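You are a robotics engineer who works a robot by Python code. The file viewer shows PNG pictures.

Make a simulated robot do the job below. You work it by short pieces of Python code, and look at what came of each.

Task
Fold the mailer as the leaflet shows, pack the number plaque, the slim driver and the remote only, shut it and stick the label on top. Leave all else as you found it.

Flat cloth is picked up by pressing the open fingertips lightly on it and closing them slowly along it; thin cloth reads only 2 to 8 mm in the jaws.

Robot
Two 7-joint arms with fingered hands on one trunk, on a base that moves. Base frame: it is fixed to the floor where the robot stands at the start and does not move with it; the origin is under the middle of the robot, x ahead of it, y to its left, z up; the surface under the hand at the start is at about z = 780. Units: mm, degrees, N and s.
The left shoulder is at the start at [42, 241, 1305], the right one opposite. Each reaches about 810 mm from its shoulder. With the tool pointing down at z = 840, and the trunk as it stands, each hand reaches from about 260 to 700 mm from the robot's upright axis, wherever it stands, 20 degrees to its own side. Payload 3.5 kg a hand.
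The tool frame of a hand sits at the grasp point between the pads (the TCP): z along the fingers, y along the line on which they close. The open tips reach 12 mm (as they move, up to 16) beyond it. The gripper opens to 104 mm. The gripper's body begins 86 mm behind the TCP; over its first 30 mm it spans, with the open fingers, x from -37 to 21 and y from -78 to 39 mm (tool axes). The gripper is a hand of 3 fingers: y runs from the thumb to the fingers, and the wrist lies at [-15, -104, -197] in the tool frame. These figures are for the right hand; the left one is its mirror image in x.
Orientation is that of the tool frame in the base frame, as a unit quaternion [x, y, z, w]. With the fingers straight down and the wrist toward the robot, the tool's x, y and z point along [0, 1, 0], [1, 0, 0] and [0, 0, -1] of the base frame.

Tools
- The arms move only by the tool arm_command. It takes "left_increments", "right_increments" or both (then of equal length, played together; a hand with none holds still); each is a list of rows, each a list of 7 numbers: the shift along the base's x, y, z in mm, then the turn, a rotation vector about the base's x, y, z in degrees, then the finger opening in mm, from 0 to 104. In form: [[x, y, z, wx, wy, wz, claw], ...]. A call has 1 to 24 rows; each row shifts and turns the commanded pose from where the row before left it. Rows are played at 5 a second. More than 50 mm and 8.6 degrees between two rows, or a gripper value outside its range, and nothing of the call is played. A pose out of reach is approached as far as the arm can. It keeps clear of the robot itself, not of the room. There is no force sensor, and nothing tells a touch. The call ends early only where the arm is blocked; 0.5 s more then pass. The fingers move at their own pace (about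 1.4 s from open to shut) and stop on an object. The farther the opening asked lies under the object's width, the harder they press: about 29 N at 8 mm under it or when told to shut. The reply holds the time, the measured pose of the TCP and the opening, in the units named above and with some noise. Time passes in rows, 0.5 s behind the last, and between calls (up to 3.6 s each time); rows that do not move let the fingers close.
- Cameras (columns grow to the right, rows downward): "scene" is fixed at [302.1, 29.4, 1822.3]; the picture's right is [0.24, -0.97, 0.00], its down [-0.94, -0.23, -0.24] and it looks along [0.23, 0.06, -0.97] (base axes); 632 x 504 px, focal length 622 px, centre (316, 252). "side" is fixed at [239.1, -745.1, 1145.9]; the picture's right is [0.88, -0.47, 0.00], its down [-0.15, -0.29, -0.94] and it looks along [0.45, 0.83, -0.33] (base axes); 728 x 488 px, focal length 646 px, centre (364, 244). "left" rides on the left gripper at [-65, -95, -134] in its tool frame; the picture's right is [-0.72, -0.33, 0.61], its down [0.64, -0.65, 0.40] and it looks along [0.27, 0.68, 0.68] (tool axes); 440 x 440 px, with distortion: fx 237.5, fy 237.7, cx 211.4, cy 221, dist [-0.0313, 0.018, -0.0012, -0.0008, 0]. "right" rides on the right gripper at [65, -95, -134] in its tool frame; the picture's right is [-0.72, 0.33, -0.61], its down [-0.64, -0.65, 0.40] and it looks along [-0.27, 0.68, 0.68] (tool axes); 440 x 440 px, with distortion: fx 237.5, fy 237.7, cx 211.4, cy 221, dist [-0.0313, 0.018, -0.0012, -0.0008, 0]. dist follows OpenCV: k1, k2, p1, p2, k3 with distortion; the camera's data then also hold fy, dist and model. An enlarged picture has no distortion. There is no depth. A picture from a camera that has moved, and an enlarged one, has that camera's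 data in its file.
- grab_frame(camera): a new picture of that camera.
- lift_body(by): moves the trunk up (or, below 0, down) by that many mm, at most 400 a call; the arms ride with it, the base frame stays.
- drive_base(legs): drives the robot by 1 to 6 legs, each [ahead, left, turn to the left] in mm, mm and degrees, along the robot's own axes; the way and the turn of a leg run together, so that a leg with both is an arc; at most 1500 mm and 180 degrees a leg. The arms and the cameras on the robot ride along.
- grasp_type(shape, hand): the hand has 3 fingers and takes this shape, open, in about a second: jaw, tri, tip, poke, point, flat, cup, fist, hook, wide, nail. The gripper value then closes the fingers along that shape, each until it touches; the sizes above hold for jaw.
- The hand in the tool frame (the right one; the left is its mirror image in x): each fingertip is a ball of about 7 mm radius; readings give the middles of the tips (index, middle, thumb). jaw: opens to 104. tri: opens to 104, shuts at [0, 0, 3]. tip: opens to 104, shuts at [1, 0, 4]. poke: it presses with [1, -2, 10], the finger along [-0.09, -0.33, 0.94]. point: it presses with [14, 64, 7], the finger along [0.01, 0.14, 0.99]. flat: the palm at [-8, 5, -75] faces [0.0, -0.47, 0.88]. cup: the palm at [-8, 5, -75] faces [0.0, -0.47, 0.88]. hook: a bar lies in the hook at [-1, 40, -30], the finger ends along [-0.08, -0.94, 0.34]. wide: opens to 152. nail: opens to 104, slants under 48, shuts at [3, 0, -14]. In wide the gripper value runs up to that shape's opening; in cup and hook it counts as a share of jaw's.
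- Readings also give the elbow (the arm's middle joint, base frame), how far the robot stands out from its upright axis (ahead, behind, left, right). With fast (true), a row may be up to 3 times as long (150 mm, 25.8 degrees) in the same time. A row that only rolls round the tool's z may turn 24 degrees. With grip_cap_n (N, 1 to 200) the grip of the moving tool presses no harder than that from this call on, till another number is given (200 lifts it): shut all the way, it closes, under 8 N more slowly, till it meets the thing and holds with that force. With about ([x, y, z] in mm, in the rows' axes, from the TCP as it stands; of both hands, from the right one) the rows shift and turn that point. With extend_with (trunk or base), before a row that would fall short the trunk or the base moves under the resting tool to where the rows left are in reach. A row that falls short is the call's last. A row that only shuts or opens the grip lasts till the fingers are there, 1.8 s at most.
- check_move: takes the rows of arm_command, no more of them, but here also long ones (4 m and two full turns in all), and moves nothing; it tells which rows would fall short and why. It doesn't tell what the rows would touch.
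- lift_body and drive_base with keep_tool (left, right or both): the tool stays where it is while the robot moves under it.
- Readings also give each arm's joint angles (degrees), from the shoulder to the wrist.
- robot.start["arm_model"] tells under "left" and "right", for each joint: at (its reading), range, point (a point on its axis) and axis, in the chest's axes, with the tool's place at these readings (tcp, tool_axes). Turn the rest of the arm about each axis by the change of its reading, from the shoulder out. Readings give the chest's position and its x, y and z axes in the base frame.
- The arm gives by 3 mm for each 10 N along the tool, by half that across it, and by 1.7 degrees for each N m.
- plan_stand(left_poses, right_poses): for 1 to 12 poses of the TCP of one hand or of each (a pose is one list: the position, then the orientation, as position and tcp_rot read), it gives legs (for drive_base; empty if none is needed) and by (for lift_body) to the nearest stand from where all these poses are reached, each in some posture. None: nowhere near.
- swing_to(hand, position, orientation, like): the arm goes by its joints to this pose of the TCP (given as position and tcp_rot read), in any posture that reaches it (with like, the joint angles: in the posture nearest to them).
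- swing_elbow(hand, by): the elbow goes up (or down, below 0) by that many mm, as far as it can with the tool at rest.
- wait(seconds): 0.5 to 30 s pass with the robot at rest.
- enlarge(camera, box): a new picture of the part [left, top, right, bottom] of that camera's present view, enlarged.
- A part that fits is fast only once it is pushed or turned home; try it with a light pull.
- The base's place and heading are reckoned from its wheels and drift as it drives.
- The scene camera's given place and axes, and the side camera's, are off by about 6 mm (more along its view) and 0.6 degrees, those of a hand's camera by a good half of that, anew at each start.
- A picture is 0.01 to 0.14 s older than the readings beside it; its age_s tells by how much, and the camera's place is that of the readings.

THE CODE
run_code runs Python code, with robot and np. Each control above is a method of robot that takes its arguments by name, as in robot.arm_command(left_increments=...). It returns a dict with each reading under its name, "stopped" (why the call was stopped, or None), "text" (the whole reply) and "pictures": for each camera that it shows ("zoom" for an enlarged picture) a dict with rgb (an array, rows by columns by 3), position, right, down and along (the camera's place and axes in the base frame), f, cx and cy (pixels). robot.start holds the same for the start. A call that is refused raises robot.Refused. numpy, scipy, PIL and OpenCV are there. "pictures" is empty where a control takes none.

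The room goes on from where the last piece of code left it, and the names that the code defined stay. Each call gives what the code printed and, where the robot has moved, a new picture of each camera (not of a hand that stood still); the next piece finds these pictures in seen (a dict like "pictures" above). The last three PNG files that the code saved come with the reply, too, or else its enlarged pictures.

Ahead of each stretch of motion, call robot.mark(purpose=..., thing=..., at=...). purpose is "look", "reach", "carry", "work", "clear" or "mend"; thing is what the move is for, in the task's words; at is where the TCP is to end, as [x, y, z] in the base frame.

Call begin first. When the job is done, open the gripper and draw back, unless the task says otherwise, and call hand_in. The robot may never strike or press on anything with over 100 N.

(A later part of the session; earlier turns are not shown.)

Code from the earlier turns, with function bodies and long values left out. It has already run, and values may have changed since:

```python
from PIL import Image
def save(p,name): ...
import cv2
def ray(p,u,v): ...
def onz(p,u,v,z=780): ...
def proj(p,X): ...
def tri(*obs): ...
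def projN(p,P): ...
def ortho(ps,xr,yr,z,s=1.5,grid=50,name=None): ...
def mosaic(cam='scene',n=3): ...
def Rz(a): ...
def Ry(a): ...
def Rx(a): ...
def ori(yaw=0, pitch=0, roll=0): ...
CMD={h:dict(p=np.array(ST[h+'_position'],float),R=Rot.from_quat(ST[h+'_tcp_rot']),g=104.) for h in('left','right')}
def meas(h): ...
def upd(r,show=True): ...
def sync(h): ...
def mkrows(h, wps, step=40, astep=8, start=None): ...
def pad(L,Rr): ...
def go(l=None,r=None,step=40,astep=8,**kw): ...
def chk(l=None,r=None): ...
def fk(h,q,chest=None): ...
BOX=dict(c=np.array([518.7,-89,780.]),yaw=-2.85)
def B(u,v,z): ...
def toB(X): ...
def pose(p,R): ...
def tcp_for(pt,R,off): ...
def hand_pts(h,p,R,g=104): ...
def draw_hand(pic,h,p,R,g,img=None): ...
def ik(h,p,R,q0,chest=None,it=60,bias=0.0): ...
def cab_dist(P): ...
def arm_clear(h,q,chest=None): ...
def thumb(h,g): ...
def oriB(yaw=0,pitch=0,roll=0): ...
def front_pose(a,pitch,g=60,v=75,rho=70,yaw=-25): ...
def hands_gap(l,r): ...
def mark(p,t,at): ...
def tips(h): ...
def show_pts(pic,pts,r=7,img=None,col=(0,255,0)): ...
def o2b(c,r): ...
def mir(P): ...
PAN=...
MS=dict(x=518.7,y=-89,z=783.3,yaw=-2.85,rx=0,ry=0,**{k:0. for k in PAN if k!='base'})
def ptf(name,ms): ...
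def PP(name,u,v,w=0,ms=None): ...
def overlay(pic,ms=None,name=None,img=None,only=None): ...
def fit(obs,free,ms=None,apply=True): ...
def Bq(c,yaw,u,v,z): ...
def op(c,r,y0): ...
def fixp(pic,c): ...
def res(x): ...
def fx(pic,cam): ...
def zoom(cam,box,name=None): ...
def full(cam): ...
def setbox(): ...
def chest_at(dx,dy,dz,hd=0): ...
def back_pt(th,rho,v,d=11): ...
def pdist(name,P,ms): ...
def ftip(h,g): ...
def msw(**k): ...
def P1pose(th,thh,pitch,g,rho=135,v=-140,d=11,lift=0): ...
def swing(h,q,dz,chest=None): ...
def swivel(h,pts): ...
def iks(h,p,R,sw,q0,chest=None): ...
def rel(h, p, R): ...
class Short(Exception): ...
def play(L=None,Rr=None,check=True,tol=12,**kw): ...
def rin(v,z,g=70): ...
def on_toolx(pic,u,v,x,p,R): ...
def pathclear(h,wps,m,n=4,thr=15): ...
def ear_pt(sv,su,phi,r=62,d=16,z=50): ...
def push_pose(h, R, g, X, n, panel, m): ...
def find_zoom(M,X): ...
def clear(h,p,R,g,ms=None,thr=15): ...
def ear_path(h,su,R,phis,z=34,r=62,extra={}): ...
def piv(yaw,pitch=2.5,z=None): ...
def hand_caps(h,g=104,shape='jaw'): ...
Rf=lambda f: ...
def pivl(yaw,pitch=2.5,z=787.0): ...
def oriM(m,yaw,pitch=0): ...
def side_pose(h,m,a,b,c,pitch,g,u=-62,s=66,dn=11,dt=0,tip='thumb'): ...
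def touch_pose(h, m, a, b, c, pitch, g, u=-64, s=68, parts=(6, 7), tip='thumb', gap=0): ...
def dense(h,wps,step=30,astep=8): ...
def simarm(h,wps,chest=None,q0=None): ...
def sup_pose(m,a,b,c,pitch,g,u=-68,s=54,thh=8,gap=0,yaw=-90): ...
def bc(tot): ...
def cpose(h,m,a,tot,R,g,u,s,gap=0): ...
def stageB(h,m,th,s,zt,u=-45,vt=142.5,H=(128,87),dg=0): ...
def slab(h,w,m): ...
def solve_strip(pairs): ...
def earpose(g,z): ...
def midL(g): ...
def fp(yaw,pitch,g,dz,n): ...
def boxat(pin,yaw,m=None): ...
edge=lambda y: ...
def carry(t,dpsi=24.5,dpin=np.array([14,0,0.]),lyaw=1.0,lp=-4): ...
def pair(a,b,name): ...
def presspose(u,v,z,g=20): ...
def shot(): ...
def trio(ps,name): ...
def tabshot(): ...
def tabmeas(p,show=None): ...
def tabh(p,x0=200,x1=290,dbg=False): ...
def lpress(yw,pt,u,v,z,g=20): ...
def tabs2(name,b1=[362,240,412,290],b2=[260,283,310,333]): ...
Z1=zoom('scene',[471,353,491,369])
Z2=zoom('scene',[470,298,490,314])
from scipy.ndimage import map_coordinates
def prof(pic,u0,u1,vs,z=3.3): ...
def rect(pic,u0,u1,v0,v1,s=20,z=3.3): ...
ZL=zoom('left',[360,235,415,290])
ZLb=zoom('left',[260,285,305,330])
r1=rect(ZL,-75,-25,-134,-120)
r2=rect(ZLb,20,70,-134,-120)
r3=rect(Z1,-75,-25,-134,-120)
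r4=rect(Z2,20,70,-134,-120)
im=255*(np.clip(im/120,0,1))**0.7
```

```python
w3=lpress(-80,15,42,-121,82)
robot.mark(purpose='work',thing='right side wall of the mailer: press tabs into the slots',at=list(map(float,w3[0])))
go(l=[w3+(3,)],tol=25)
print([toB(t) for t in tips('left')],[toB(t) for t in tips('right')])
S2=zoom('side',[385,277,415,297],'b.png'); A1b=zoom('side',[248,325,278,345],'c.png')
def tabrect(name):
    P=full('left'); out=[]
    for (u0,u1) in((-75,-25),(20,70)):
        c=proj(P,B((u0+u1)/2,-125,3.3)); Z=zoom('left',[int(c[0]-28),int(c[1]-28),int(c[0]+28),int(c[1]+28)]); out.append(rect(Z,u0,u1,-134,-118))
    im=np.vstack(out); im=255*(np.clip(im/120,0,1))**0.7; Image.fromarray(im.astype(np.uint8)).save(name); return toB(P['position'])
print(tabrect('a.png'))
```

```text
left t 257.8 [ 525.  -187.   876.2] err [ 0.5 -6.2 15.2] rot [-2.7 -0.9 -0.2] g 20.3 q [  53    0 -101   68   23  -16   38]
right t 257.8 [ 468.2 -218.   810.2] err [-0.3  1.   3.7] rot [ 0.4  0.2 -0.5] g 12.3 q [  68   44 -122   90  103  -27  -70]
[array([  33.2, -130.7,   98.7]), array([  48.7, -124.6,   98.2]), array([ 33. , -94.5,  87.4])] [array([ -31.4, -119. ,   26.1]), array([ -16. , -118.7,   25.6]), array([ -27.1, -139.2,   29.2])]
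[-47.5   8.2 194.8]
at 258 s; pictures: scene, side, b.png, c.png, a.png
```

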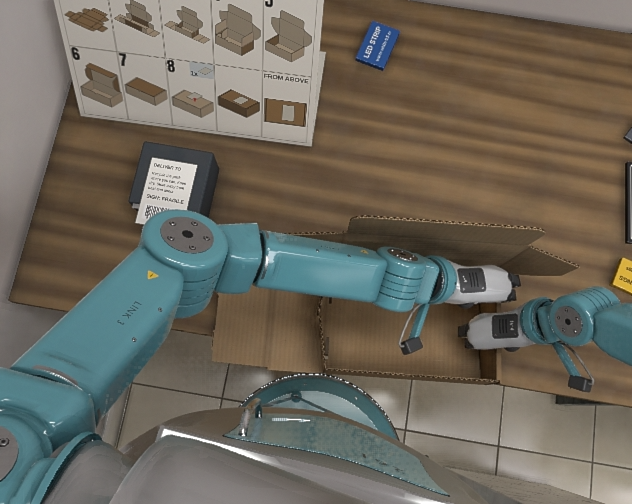

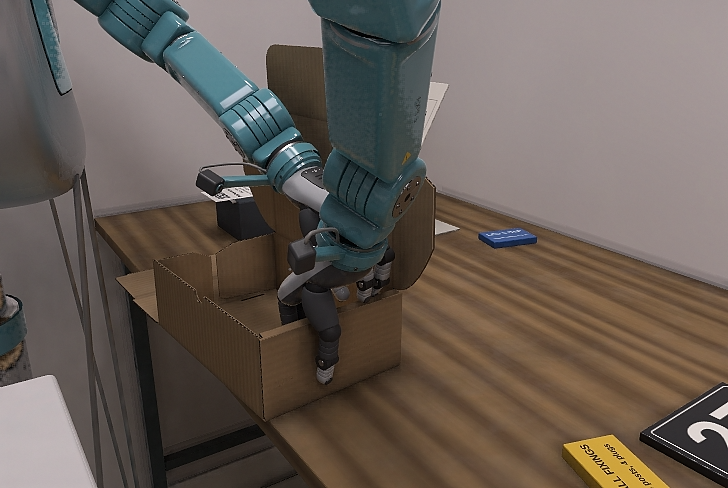

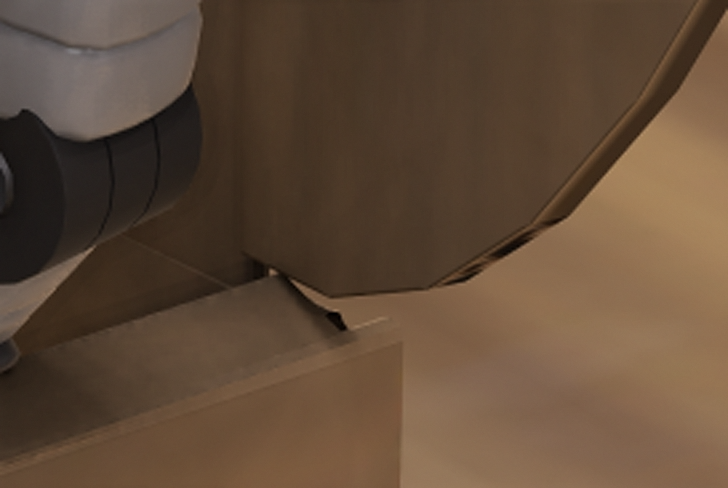

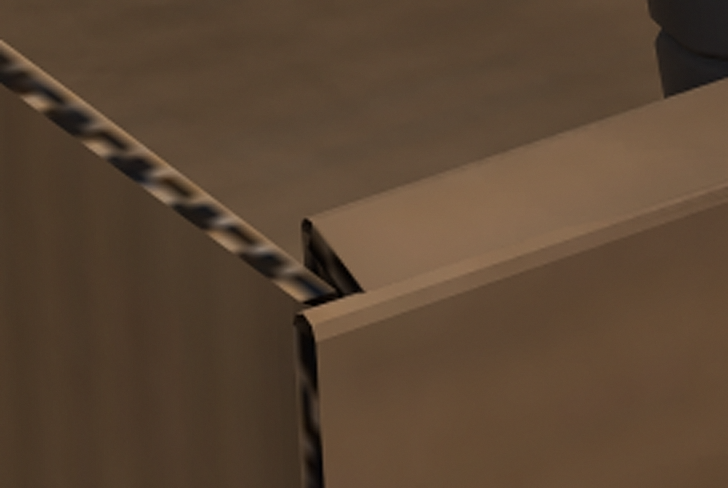

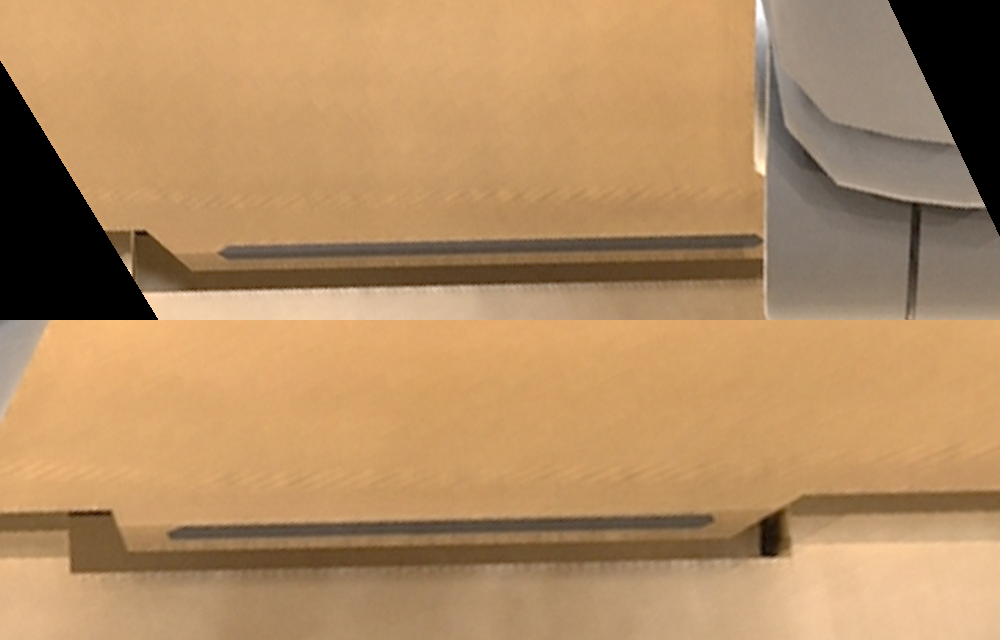

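```python
Sx=full('scene'); c=proj(Sx,B(-50,315,3.3)); Zt=zoom('scene',[int(c[0]-19),int(c[1]-16),int(c[0]+19),int(c[1]+16)])
c=proj(Sx,B(-50,128,3.3)); Zu=zoom('scene',[int(c[0]-19),int(c[1]-16),int(c[0]+19),int(c[1]+16)])
c=proj(Sx,B(-70,222,3.3)); Zv=zoom('scene',[int(c[0]-19),int(c[1]-16),int(c[0]+19),int(c[1]+16)])
r1=rect(Zt,-75,-25,308,322); r2=rect(Zu,-75,-25,118,138); r3=rect(Zv,-95,-45,214,234)
im=np.vstack([r1,r2,r3]); im=255*(np.clip((im-20)/120,0,1)); Image.fromarray(im.astype(np.uint8)).save('a.png')
```

```text
at 258 s; pictures: a.png
```

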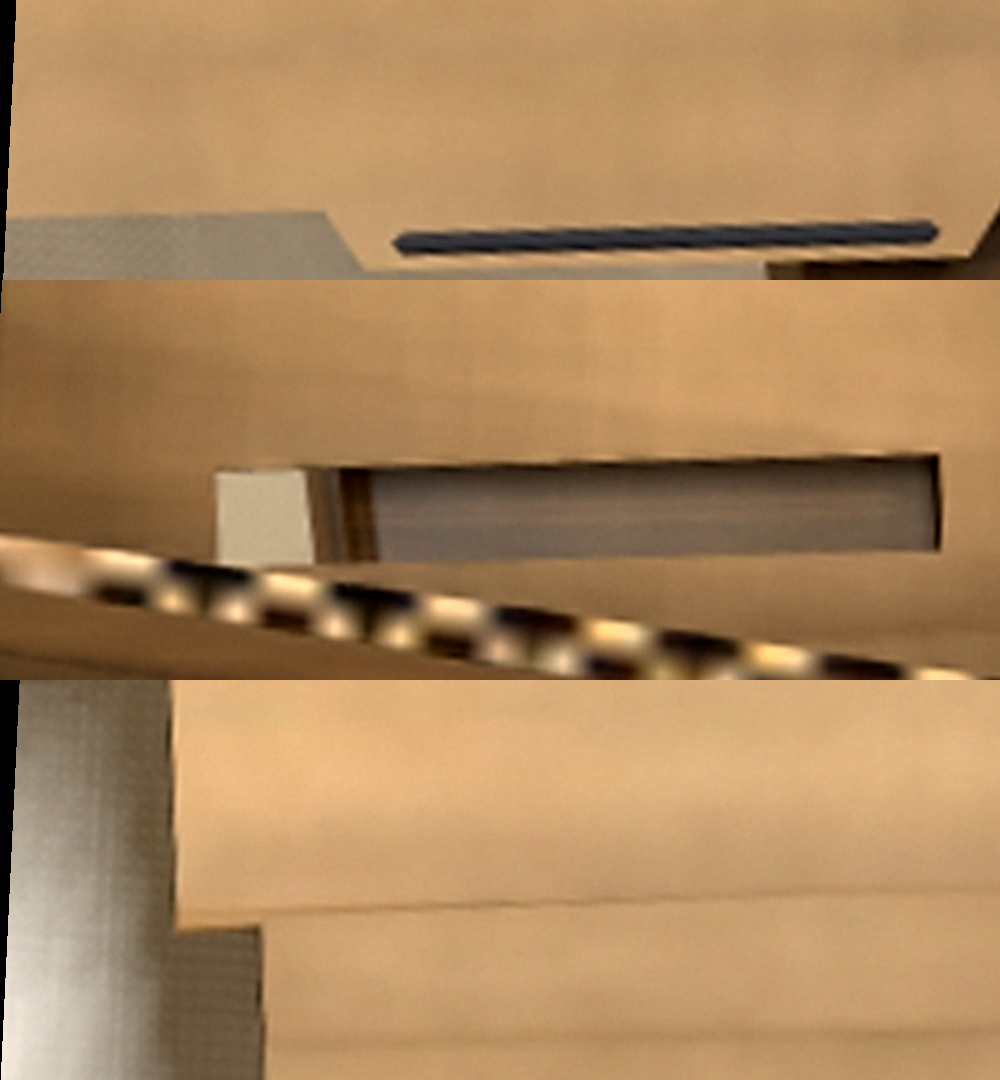

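```python
robot.mark(purpose='work',thing='right side wall of the mailer: seat the tabs',at=list(map(float,CMD['right']['p']+[0,0,3])))
go(r=[(CMD['right']['p']+np.array([0,0,3.]),None,18,2)],tol=25)
print([toB(t) for t in tips('left')],[toB(t) for t in tips('right')])
S3=zoom('side',[385,277,415,297],'b.png'); print(tabrect('a.png'))
```

```text
left t 259.4 [ 525.6 -187.   876. ] err [ 1.1 -6.2 15. ] rot [-2.9 -0.8 -0.3] g 19.4 q [  53    0 -101   68   23  -16   38]
right t 259.4 [ 468.6 -219.6  809.1] err [ 0.1 -0.6 -0.4] rot [ 0.3  0.5 -0.3] g 17.0 q [  68   43 -122   89  104  -28  -71]
[array([  34. , -130.4,   97. ]), array([  49.9, -125.8,   96.4]), array([ 33.6, -94.7,  87.2])] [array([ -30.5, -116.1,   24.6]), array([ -16.2, -117.5,   22.4]), array([ -27. , -142.2,   29.4])]
[-49.    6.6 194.5]
at 259 s; pictures: scene, right, side, b.png, a.png
```

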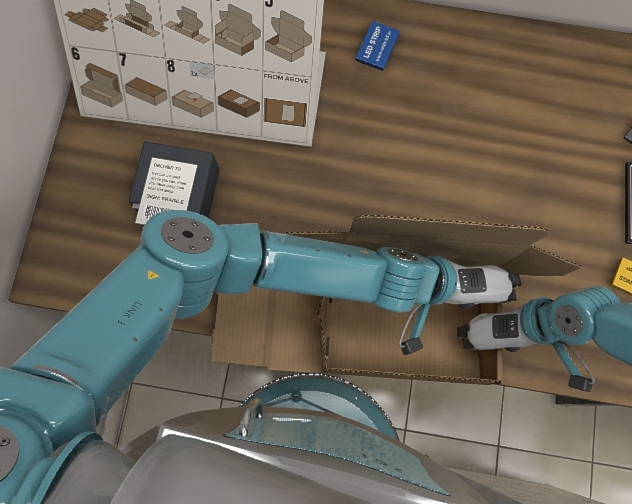

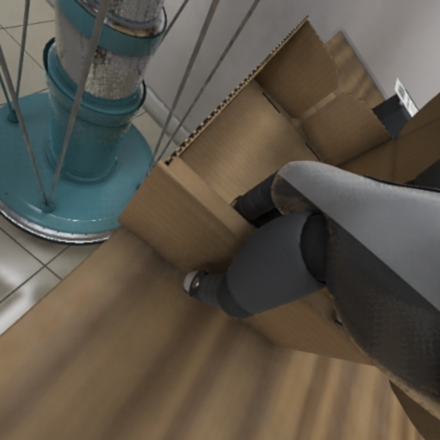

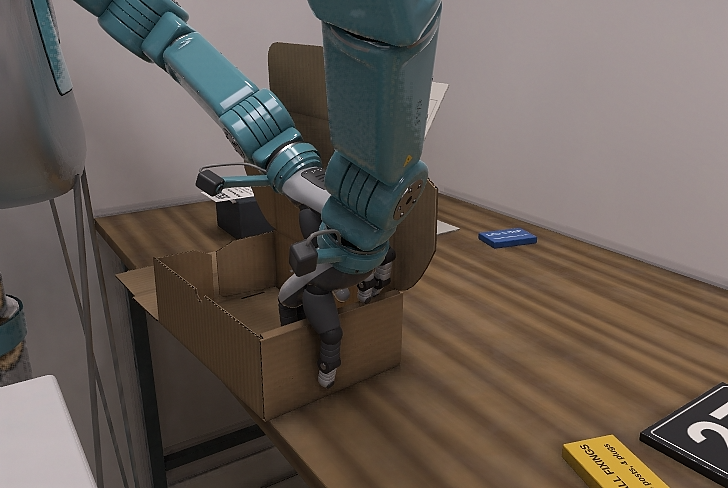

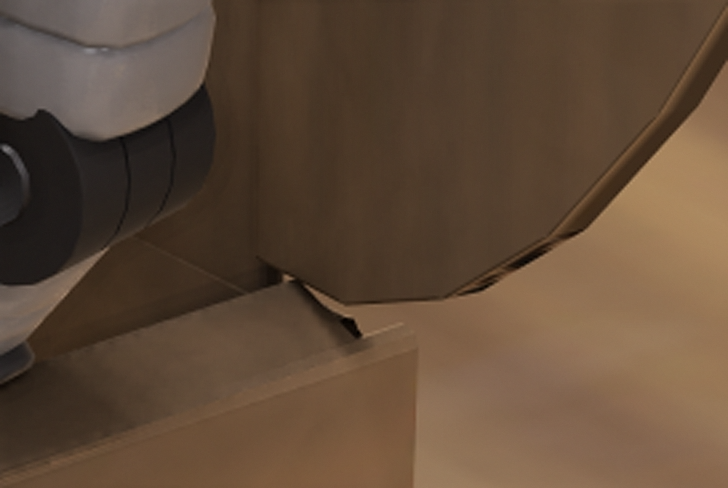

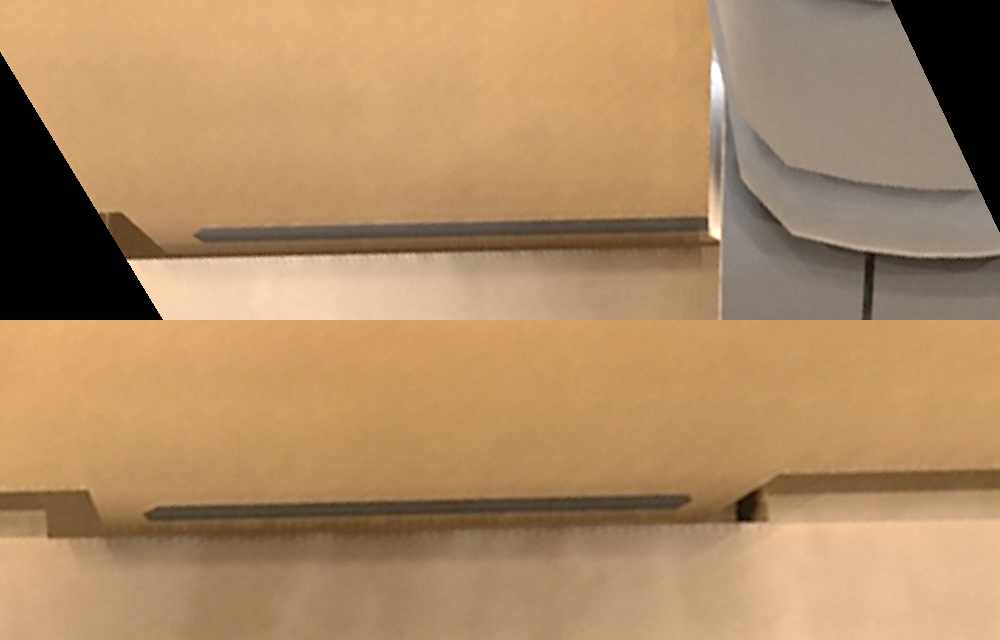

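```python
go(r=[(None,None,27,2)],tol=25)
print([toB(t) for t in tips('left')],[toB(t) for t in tips('right')])
S4=zoom('side',[385,277,415,297],'b.png'); print(tabrect('a.png'))
```

```text
left t 260.4 [ 526.8 -186.8  877.4] err [ 2.3 -6.  16.4] rot [-2.7 -0.8 -0.1] g 18.7 q [  53    0 -101   68   23  -16   38]
right t 260.4 [ 469.1 -219.9  809.1] err [ 0.6 -0.9 -0.4] rot [ 0.2  0.5 -0.3] g 28.4 q [  68   43 -122   89  104  -28  -71]
[array([  34.6, -130.2,   99.1]), array([  50.9, -123.4,   99.3]), array([ 34.8, -94.7,  88.6])] [array([ -31.7, -112.1,   22.1]), array([ -14.8, -111.7,   22. ]), array([ -25.6, -153.2,   31.8])]
[-46.8   6.9 195.4]
at 260 s; pictures: scene, right, side, b.png, a.png
```

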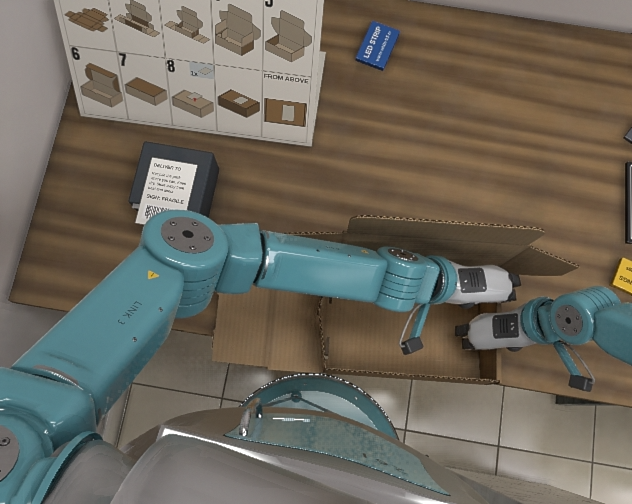

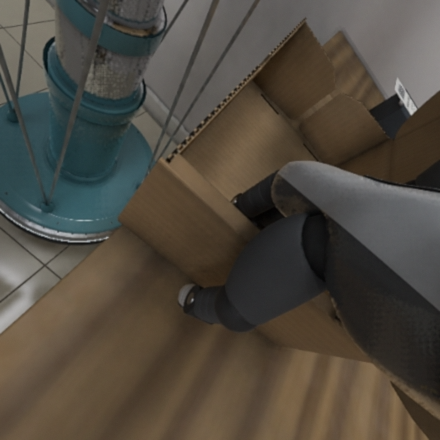

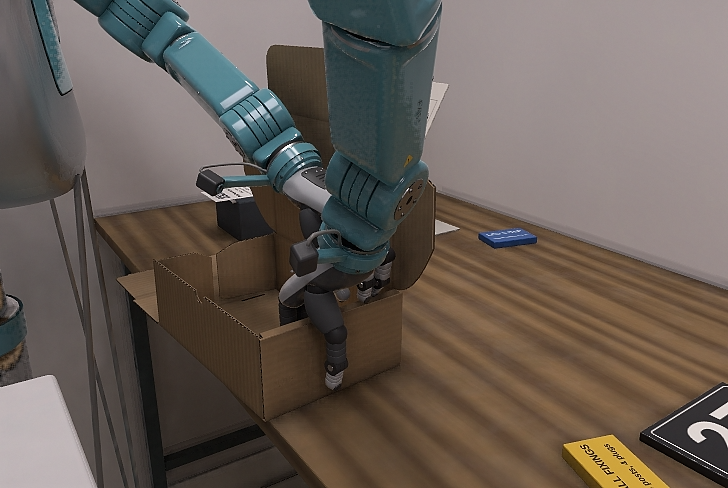

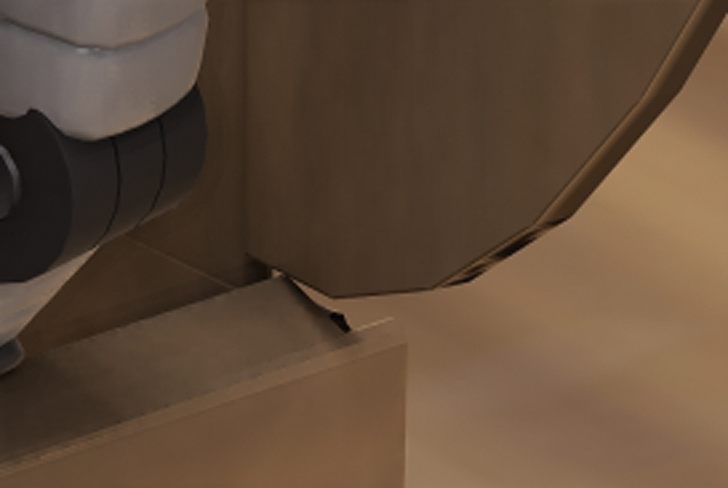

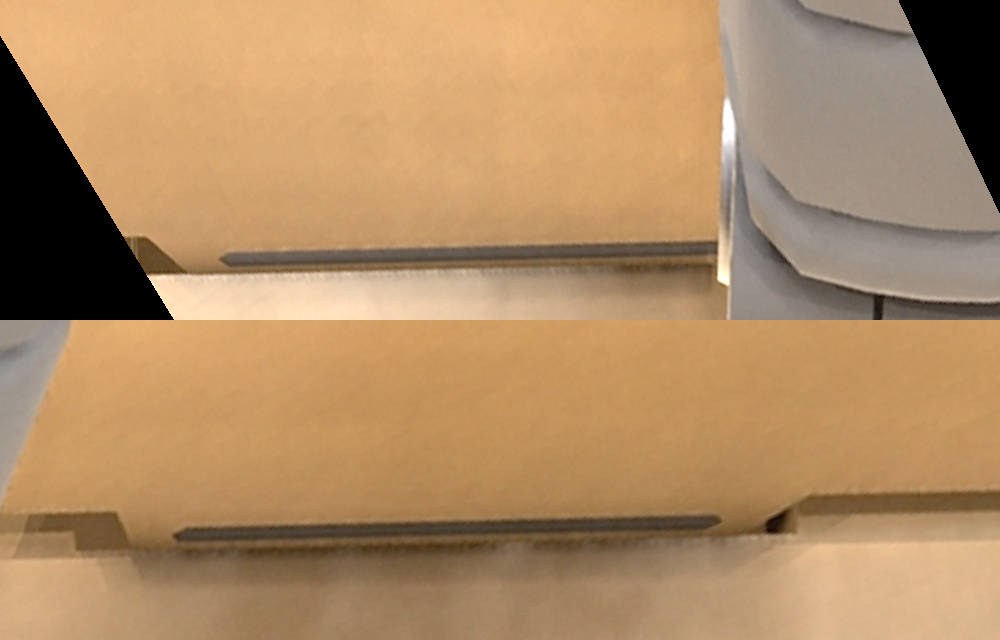

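```python
def capgap(show=None):
    P=full('left'); res=[]; out=[]
    for (u0,u1,a,b) in((-75,-25,280,620),(20,70,250,650)):
        c=proj(P,B((u0+u1)/2,-123,3.3)); Z=zoom('left',[int(c[0]-28),int(c[1]-28),int(c[0]+28),int(c[1]+28)]); r=rect(Z,u0,u1,-130,-114); out.append(r)
        r=cv2.GaussianBlur(r.astype(np.float32),(0,0),sigmaX=4,sigmaY=1); gs=[]
        for x in range(a,b,8):
            col=r[:,x]; ch=(col[:,0]-col[:,2])/(col[:,0]+col[:,2]+1); ch[col.sum(1)<20]=1
            y0=int(ch[20:-40].argmin())+20; seg=np.clip((ch[y0]+np.median(ch[y0-30:y0-12]))/2-ch[y0-12:y0+10],0,None); yc=(np.arange(y0-12,y0+10)*seg).sum()/seg.sum()
            d=np.diff(col[:,2]); e=y0+8+int(d[y0+8:y0+60].argmax()); w=d[e-2:e+3].clip(0); ye=(np.arange(e-2,e+3)*w).sum()/w.sum()+.5
            gs.append((ye-yc)/20)
        res.append(round(float(np.median(gs)),3))
    if show:
        im=np.vstack(out); im=255*(np.clip(im/120,0,1))**0.7; Image.fromarray(im.astype(np.uint8)).save(show)
    return res
print('before',capgap())
robot.mark(purpose='work',thing='right side wall of the mailer: work the tabs into the slots',at=list(map(float,CMD['right']['p'])))
go(r=[(None,None,g,1) for g in (0,25,0,25,0,25)],tol=25,grip_cap_n=200)
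print([toB(t) for t in tips('left')],[toB(t) for t in tips('right')])
S5=zoom('side',[385,277,415,297],'b.png'); print('after',capgap('a.png'))
```

```text
before [0.788, 0.95]
left t 267.9 [ 522.8 -182.6  862.4] err [-1.7 -1.8  1.4] rot [-1.1 -0.1 -0.6] g 20.7 q [  53   -1 -103   66   24  -15   37]
right t 267.9 [ 470.2 -220.3  808.7] err [ 1.7 -1.3 -0.8] rot [ 0.4  0.7 -0.3] g 31.7 q [  68   43 -122   89  104  -28  -71]
[array([  30.1, -114. ,   82.5]), array([  48.5, -133.8,   83.3]), array([ 31.8, -89.5,  74.1])] [array([ -30.5, -113.9,   21.8]), array([ -13. , -112.9,   20.6]), array([ -25. , -156.8,   30.9])]
numpy/_core/fromnumeric.py:3860: RuntimeWarning: Mean of empty slice.
  return _methods._mean(a, axis=axis, dtype=dtype,
numpy/_core/_methods.py:144: RuntimeWarning: invalid value encountered in divide
  ret = ret.dtype.type(ret / rcount)
after [nan, 0.539]
at 268 s; pictures: scene, left, side, b.png, a.png
```

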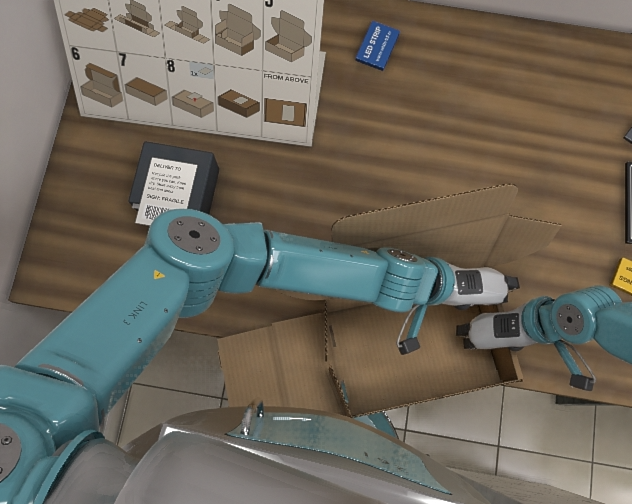

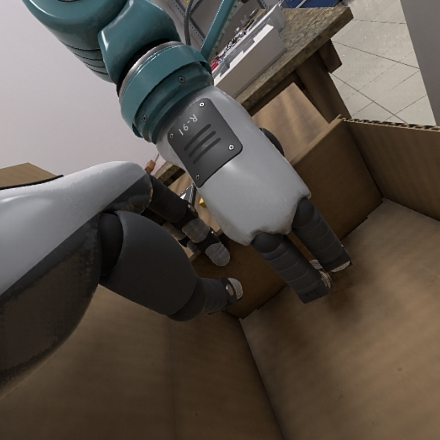

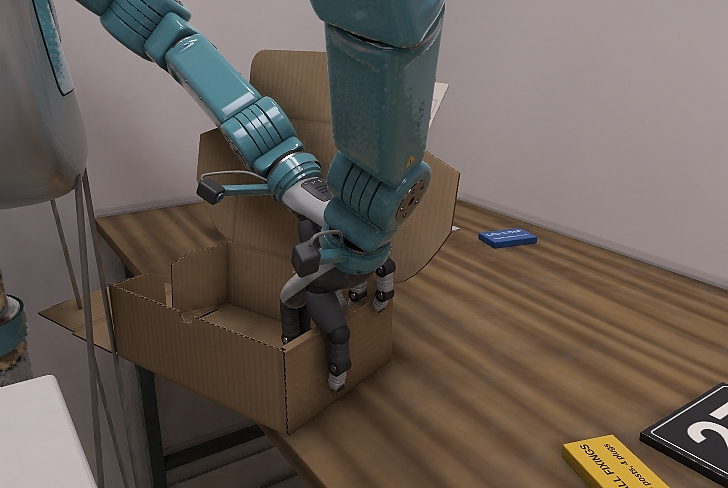

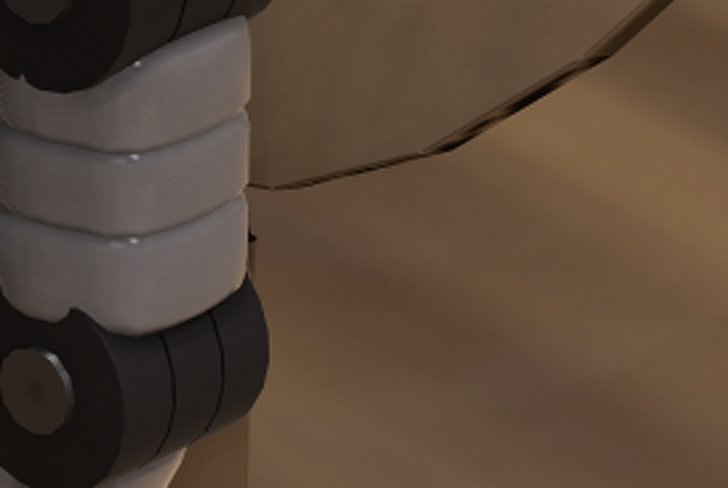

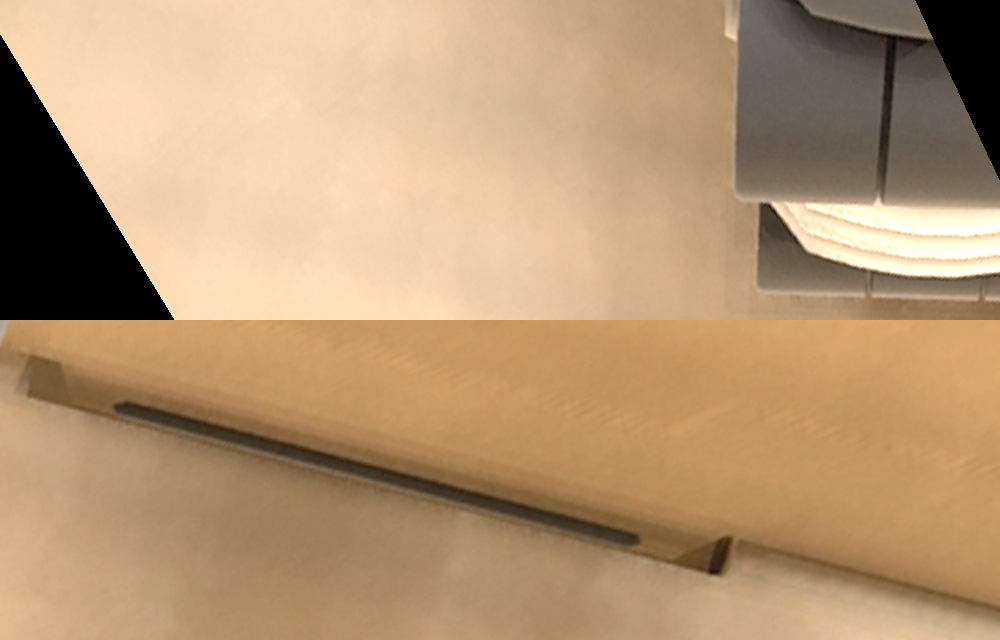

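```python
print(PAN)
Za=zoom('scene',[200,170,570,440],'a.png'); Zb=zoom('side',[20,150,470,450],'b.png'); Zc=zoom('left',[220,200,420,400],'c.png')
```

```text
{'base': (None, None, None, [(-88, -131), (-88, 131), (88, 131), (88, -131)]), 'front': ('base', (-88, 0), (0, 1, 0), [(-88, -131), (-174.7, -131), (-174.7, -10), (-164.7, 0), (-174.7, 10), (-174.7, 131), (-88, 131)]), 'back': ('base', (88, 0), (0, -1, 0), [(88, -131), (174.5, -131), (174.5, 131), (88, 131)]), 'lid': ('back', (175, 0), (0, -1, 0), [(175.5, -122.5), (344, -122.5), (344, 122.5), (175.5, 122.5)]), 'tuck': ('lid', (344, 0), (0, -1, 0), [(344, -117.5), (400, -117.5), (415, -111), (423.3, -95.5), (423.3, 95.5), (415, 111), (400, 117.5), (344, 117.5)]), 'earFL': ('front', (0, 131), (1, 0, 0), [(-90, 131), (-90, 210), (-93.5, 212.7), (-156.4, 212.5), (-168.2, 187.5), (-171.3, 131)]), 'earBL': ('back', (0, 131), (1, 0, 0), [(90, 131), (90, 210), (93.5, 212.7), (156.4, 212.5), (168.2, 187.5), (171.3, 131)]), 'flapL': ('lid', (0, 122.5), (1, 0, 0), [(176, 122.5), (179.6, 139), (190.7, 160), (213.4, 184), (248, 201), (309, 200.7), (337, 122.5)]), 'sideL': ('base', (0, 131), (1, 0, 0), [(-87.4, 131), (-87.4, 218), (87.4, 218), (87.4, 131)]), 'stripL': ('sideL', (0, 218), (1, 0, 0), [(-83.5, 218), (-83, 227), (83, 227), (83.5, 218)]), 'innerL': ('stripL', (0, 227), (1, 0, 0), [(-83, 227), (-80.6, 312), (-62, 312), (-61, 315.5), (-31, 315.5), (-30, 312), (30, 312), (31, 315.5), (61, 315.5), (62, 312), (80.6, 312), (83, 227)]), 'earFR': ('front', (0, -131), (-1, 0, 0), [(-90, -131), (-90, -210), (-93.5, -212.7), (-156.4, -212.5), (-168.2, -187.5), (-171.3, -131)]), 'earBR': ('back', (0, -131), (-1, 0, 0), [(90, -131), (90, -210), (93.5, -212.7), (156.4, -212.5), (168.2, -187.5), (171.3, -131)]), 'flapR': ('lid',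 (0, -122.5), (-1, 0, 0), [(176, -122.5), (179.6, -139), (190.7, -160), (213.4, -184), (248, -201), (309, -200.7), (337, -122.5)]), 'sideR': ('base', (0, -131), (-1, 0, 0), [(-87.4, -131), (-87.4, -218), (87.4, -218), (87.4, -131)]), 'stripR': ('sideR', (0, -218), (-1, 0, 0), [(-83.5, -218), (-83, -227), (83, -227), (83.5, -218)]), 'innerR': ('stripR', (0, -227), (-1, 0, 0), [(-83, -227), (-80.6, -312), (-62, -312), (-61, -315.5), (-31, -315.5), (-30, -312), (30, -312), (31, -315.5), (61, -315.5), (62, -312), (80.6, -312), (83, -227)])}
at 268 s; pictures: a.png, b.png, c.png
```

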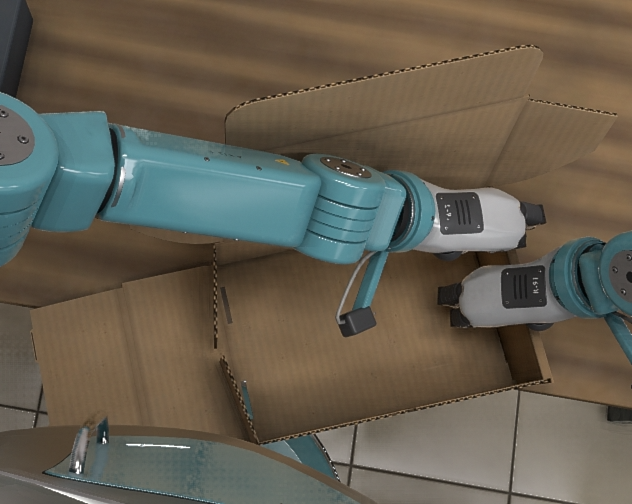

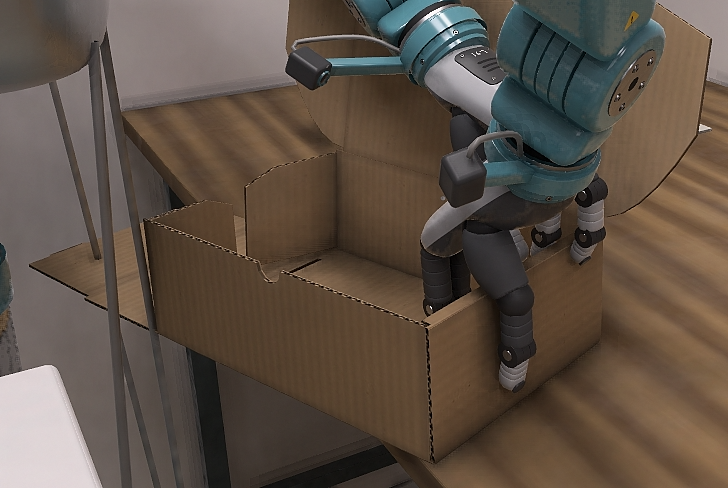

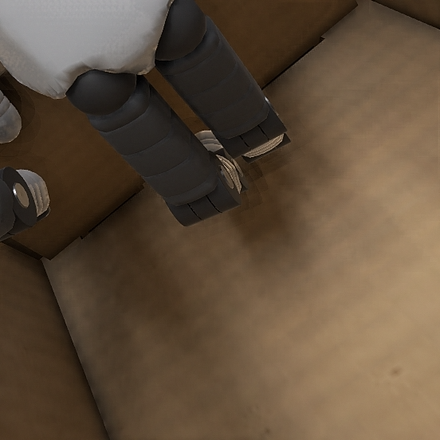

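```python
obs=[(Za,(551,381),('sideR',-87.4,-218)),(Za,(256,443),('front',-174.7,131)),(Za,(31,308),('innerL',83,314.5)),(Za,(122,283),('sideL',87.4,221.5)),(Za,(531,97),('lid',344,-122.5)),
(Zb,(433,461),('base',-88,-133,-1)),(Zb,(601,340),('base',88,-133,-1)),(Zb,(425,322),('sideR',-87.4,-218)),(Zb,(145,219),('front',-174.7,131)),(Zb,(29,264),('innerL',83,314.5)),(Zb,(85,299),('sideL',87.4,221.5)),(Zb,(336,250),('base',87,131))]
m=fit(obs[:5]+obs[5:10]+obs[11:],['x','y','yaw','lid','front'],apply=False)
overlay(Za,m,'a.png'); overlay(Zb,m,'b.png');
```

```text
{'x': 420.2, 'y': -110.2, 'yaw': 33.5, 'lid': -14.5, 'front': 111.3} res mm [  8.    6.9  55.9  44.3  22.2   8.3  13.4   9.3   7.6 116.8  32.1]
at 268 s; pictures: a.png, b.png
```

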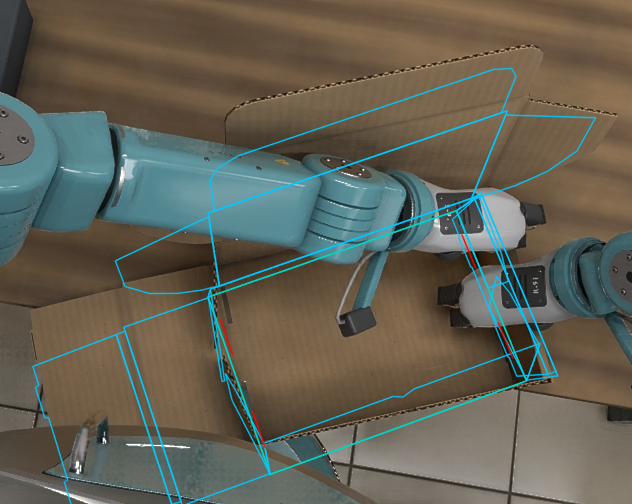

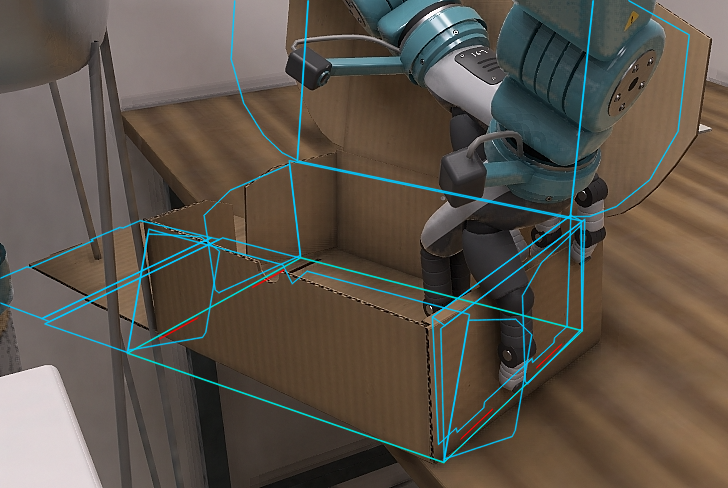

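```python
obs=[(Za,(551,381),('sideR',-87.4,-218)),(Za,(256,443),('front',-174.7,131)),(Za,(31,308),('innerL',83,314.5)),(Za,(122,283),('sideL',87.4,221.5)),(Za,(531,97),('lid',344,-122.5)),
(Zb,(433,461),('base',-88,-133,-1)),(Zb,(601,340),('base',88,-133,-1)),(Zb,(425,322),('sideR',-87.4,-218)),(Zb,(145,219),('front',-174.7,131)),(Zb,(29,264),('innerL',-83,314.5)),(Zb,(85,299),('sideL',-87.4,221.5)),(Zb,(336,250),('base',87,131))]
m=fit(obs,['x','y','yaw','lid','front','rx','ry','z'],apply=False)
m=fit(obs,['x','y','yaw','lid','front'],apply=True)
overlay(Za,m,'a.png'); overlay(Zb,m,'b.png'); setbox()
print([toB(t) for t in tips('left')],[toB(t) for t in tips('right')]); print(toB(meas('right')[0]))
for u,v in((-88,-133),(-88,133),(88,133),(88,-133),(0,0),(-83,314),(83,314)):
    X=B(u,v,0); print(u,v,X,round(X[0]-edge(X[1])))
```

```text
{'x': 433.8, 'y': -106.9, 'yaw': 26.1, 'lid': -16.6, 'front': 91.8, 'rx': -0.2, 'ry': 0.3, 'z': 783.8} res mm [0.1 1.4 1.4 2.  3.1 0.6 0.8 1.5 1.2 2.5 1.6 2. ]
{'x': 434.0, 'y': -106.5, 'yaw': 26.2, 'lid': -16.9, 'front': 92.0} res mm [0.4 1.5 1.5 1.6 3.  1.2 0.8 2.8 0.6 2.6 1.5 2.1]
[array([  39.8, -114.3,   82.5]), array([  52.6, -138.2,   83.3]), array([ 47.6, -91. ,  74.1])] [array([-18.8, -98.8,  21.8]), array([  -1.6, -102.4,   20.6]), array([ -24.4, -141.8,   30.9])]
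[ -17.8 -118.1   28.7]
-88 -133 [ 413.8 -264.7  780. ] 5
-88 133 [296.3 -26.  780. ] -93
88 133 [454.2  51.7 780. ] 71
88 -133 [ 571.7 -186.9  780. ] 169
0 0 [ 434.  -106.5  780. ] 38
-83 314 [220.9 138.6 780. ] -156
83 314 [369.8 211.9 780. ] -1
at 268 s; pictures: a.png, b.png
```

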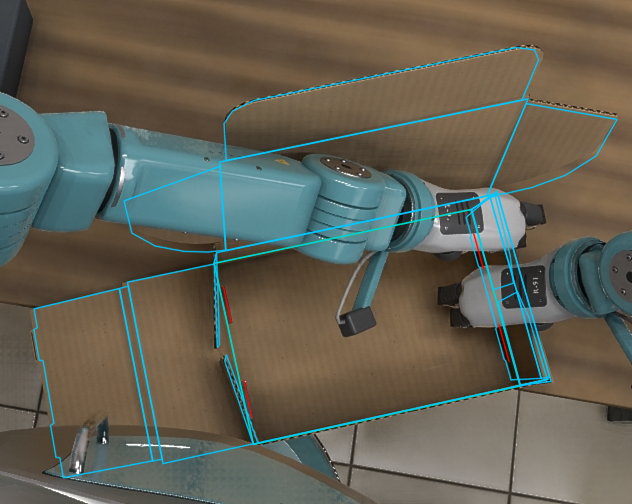

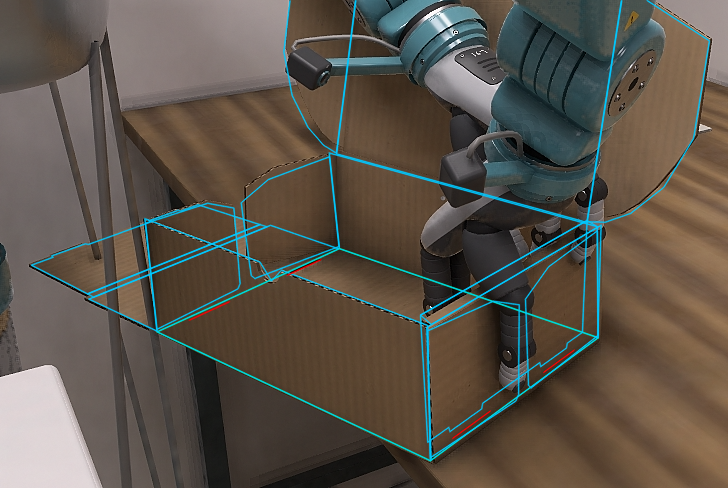

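```python
print(toB(full('left')['position']))
print(capgap('a.png'))
Fd=full('side'); c=proj(Fd,PP('sideR',-87.4,-218)); A1c=zoom('side',[int(c[0]-14),int(c[1]-12),int(c[0]+16),int(c[1]+8)]); Image.fromarray(np.clip(A1c['rgb'].astype(float)*1.7,0,255).astype(np.uint8)).save('b.png')
Zc=zoom('left',[130,170,280,320]); Image.fromarray(np.clip(Zc['rgb'].astype(float)*1.7,0,255).astype(np.uint8)).resize((880,880)).save('c.png')
```

```text
[ -3.9  24.3 185.3]
[0.76, 0.524]
at 268 s; pictures: a.png, b.png, c.png
```

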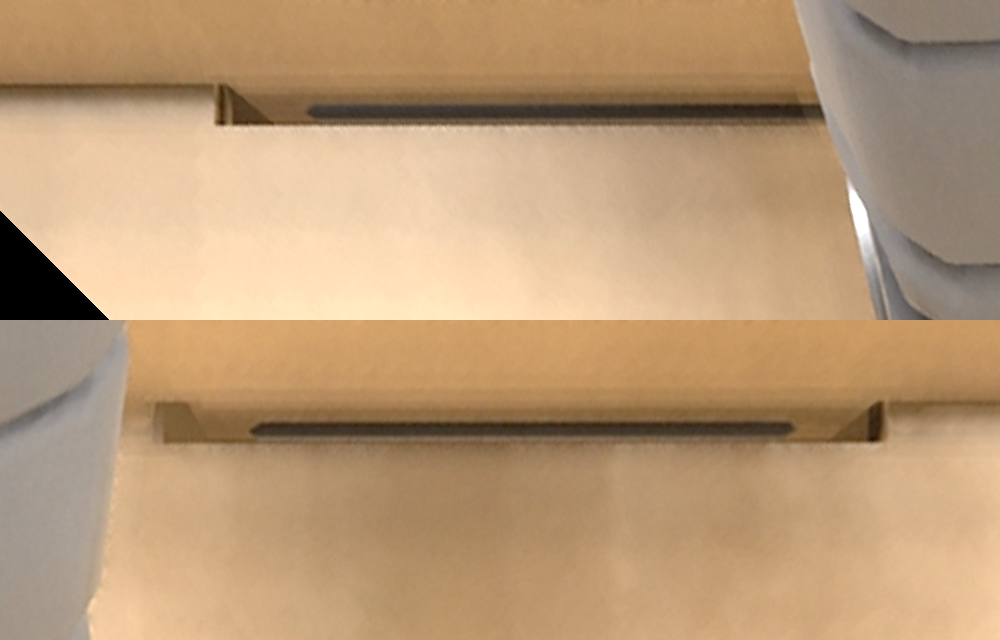

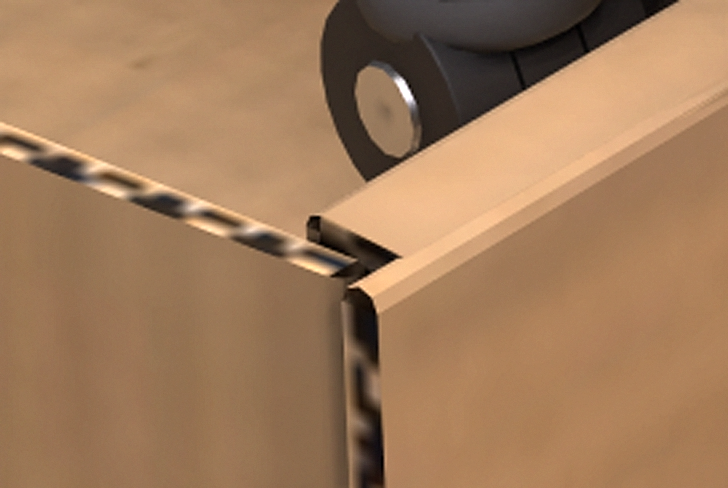

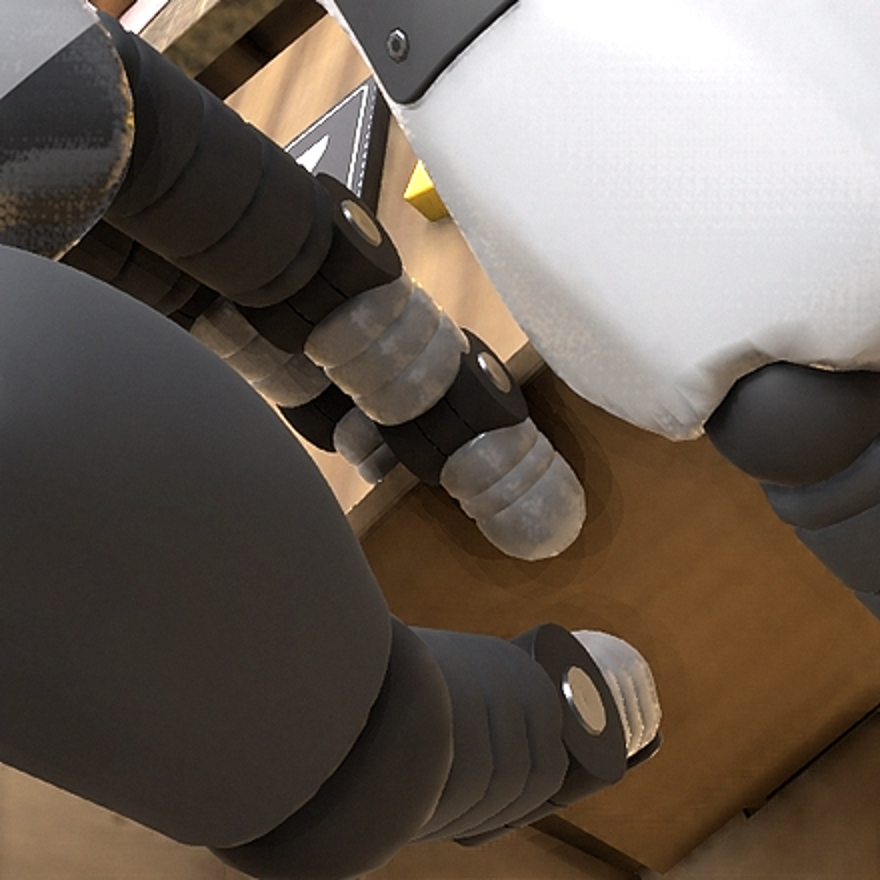

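```python
MS.update(stripR=86,innerR=94,sideR=90)
nv_old=Rz(11.6).apply([0,1,0])
pr=np.array([468.5,-219.,810.])
robot.mark(purpose='mend',thing='mailer: turn it back onto the table',at=list(map(float,pr)))
go(l=[(CMD['left']['p']-5*nv_old,None,None,5)],r=[(pr,ori(101.6,-6),0,5)],tol=15)
Za=zoom('scene',[200,170,570,440],'a.png'); Zb=zoom('side',[20,150,470,450],'b.png')
```

```text
left t 269.6 [ 526.5 -189.3  864.2] err [ 0.9 -3.7  3.2] rot [-1.5 -0.1 -0.9] g 18.2 q [  53   -2 -102   64   28  -15   32]
right t 269.6 [ 472.5 -223.3  808.4] err [ 4.  -4.3 -1.6] rot [-0.1  0.6 -0. ] g 9.8 q [  63   46 -115   86  113  -31  -85]
at 270 s; pictures: scene, right, left, side, a.png, b.png
```

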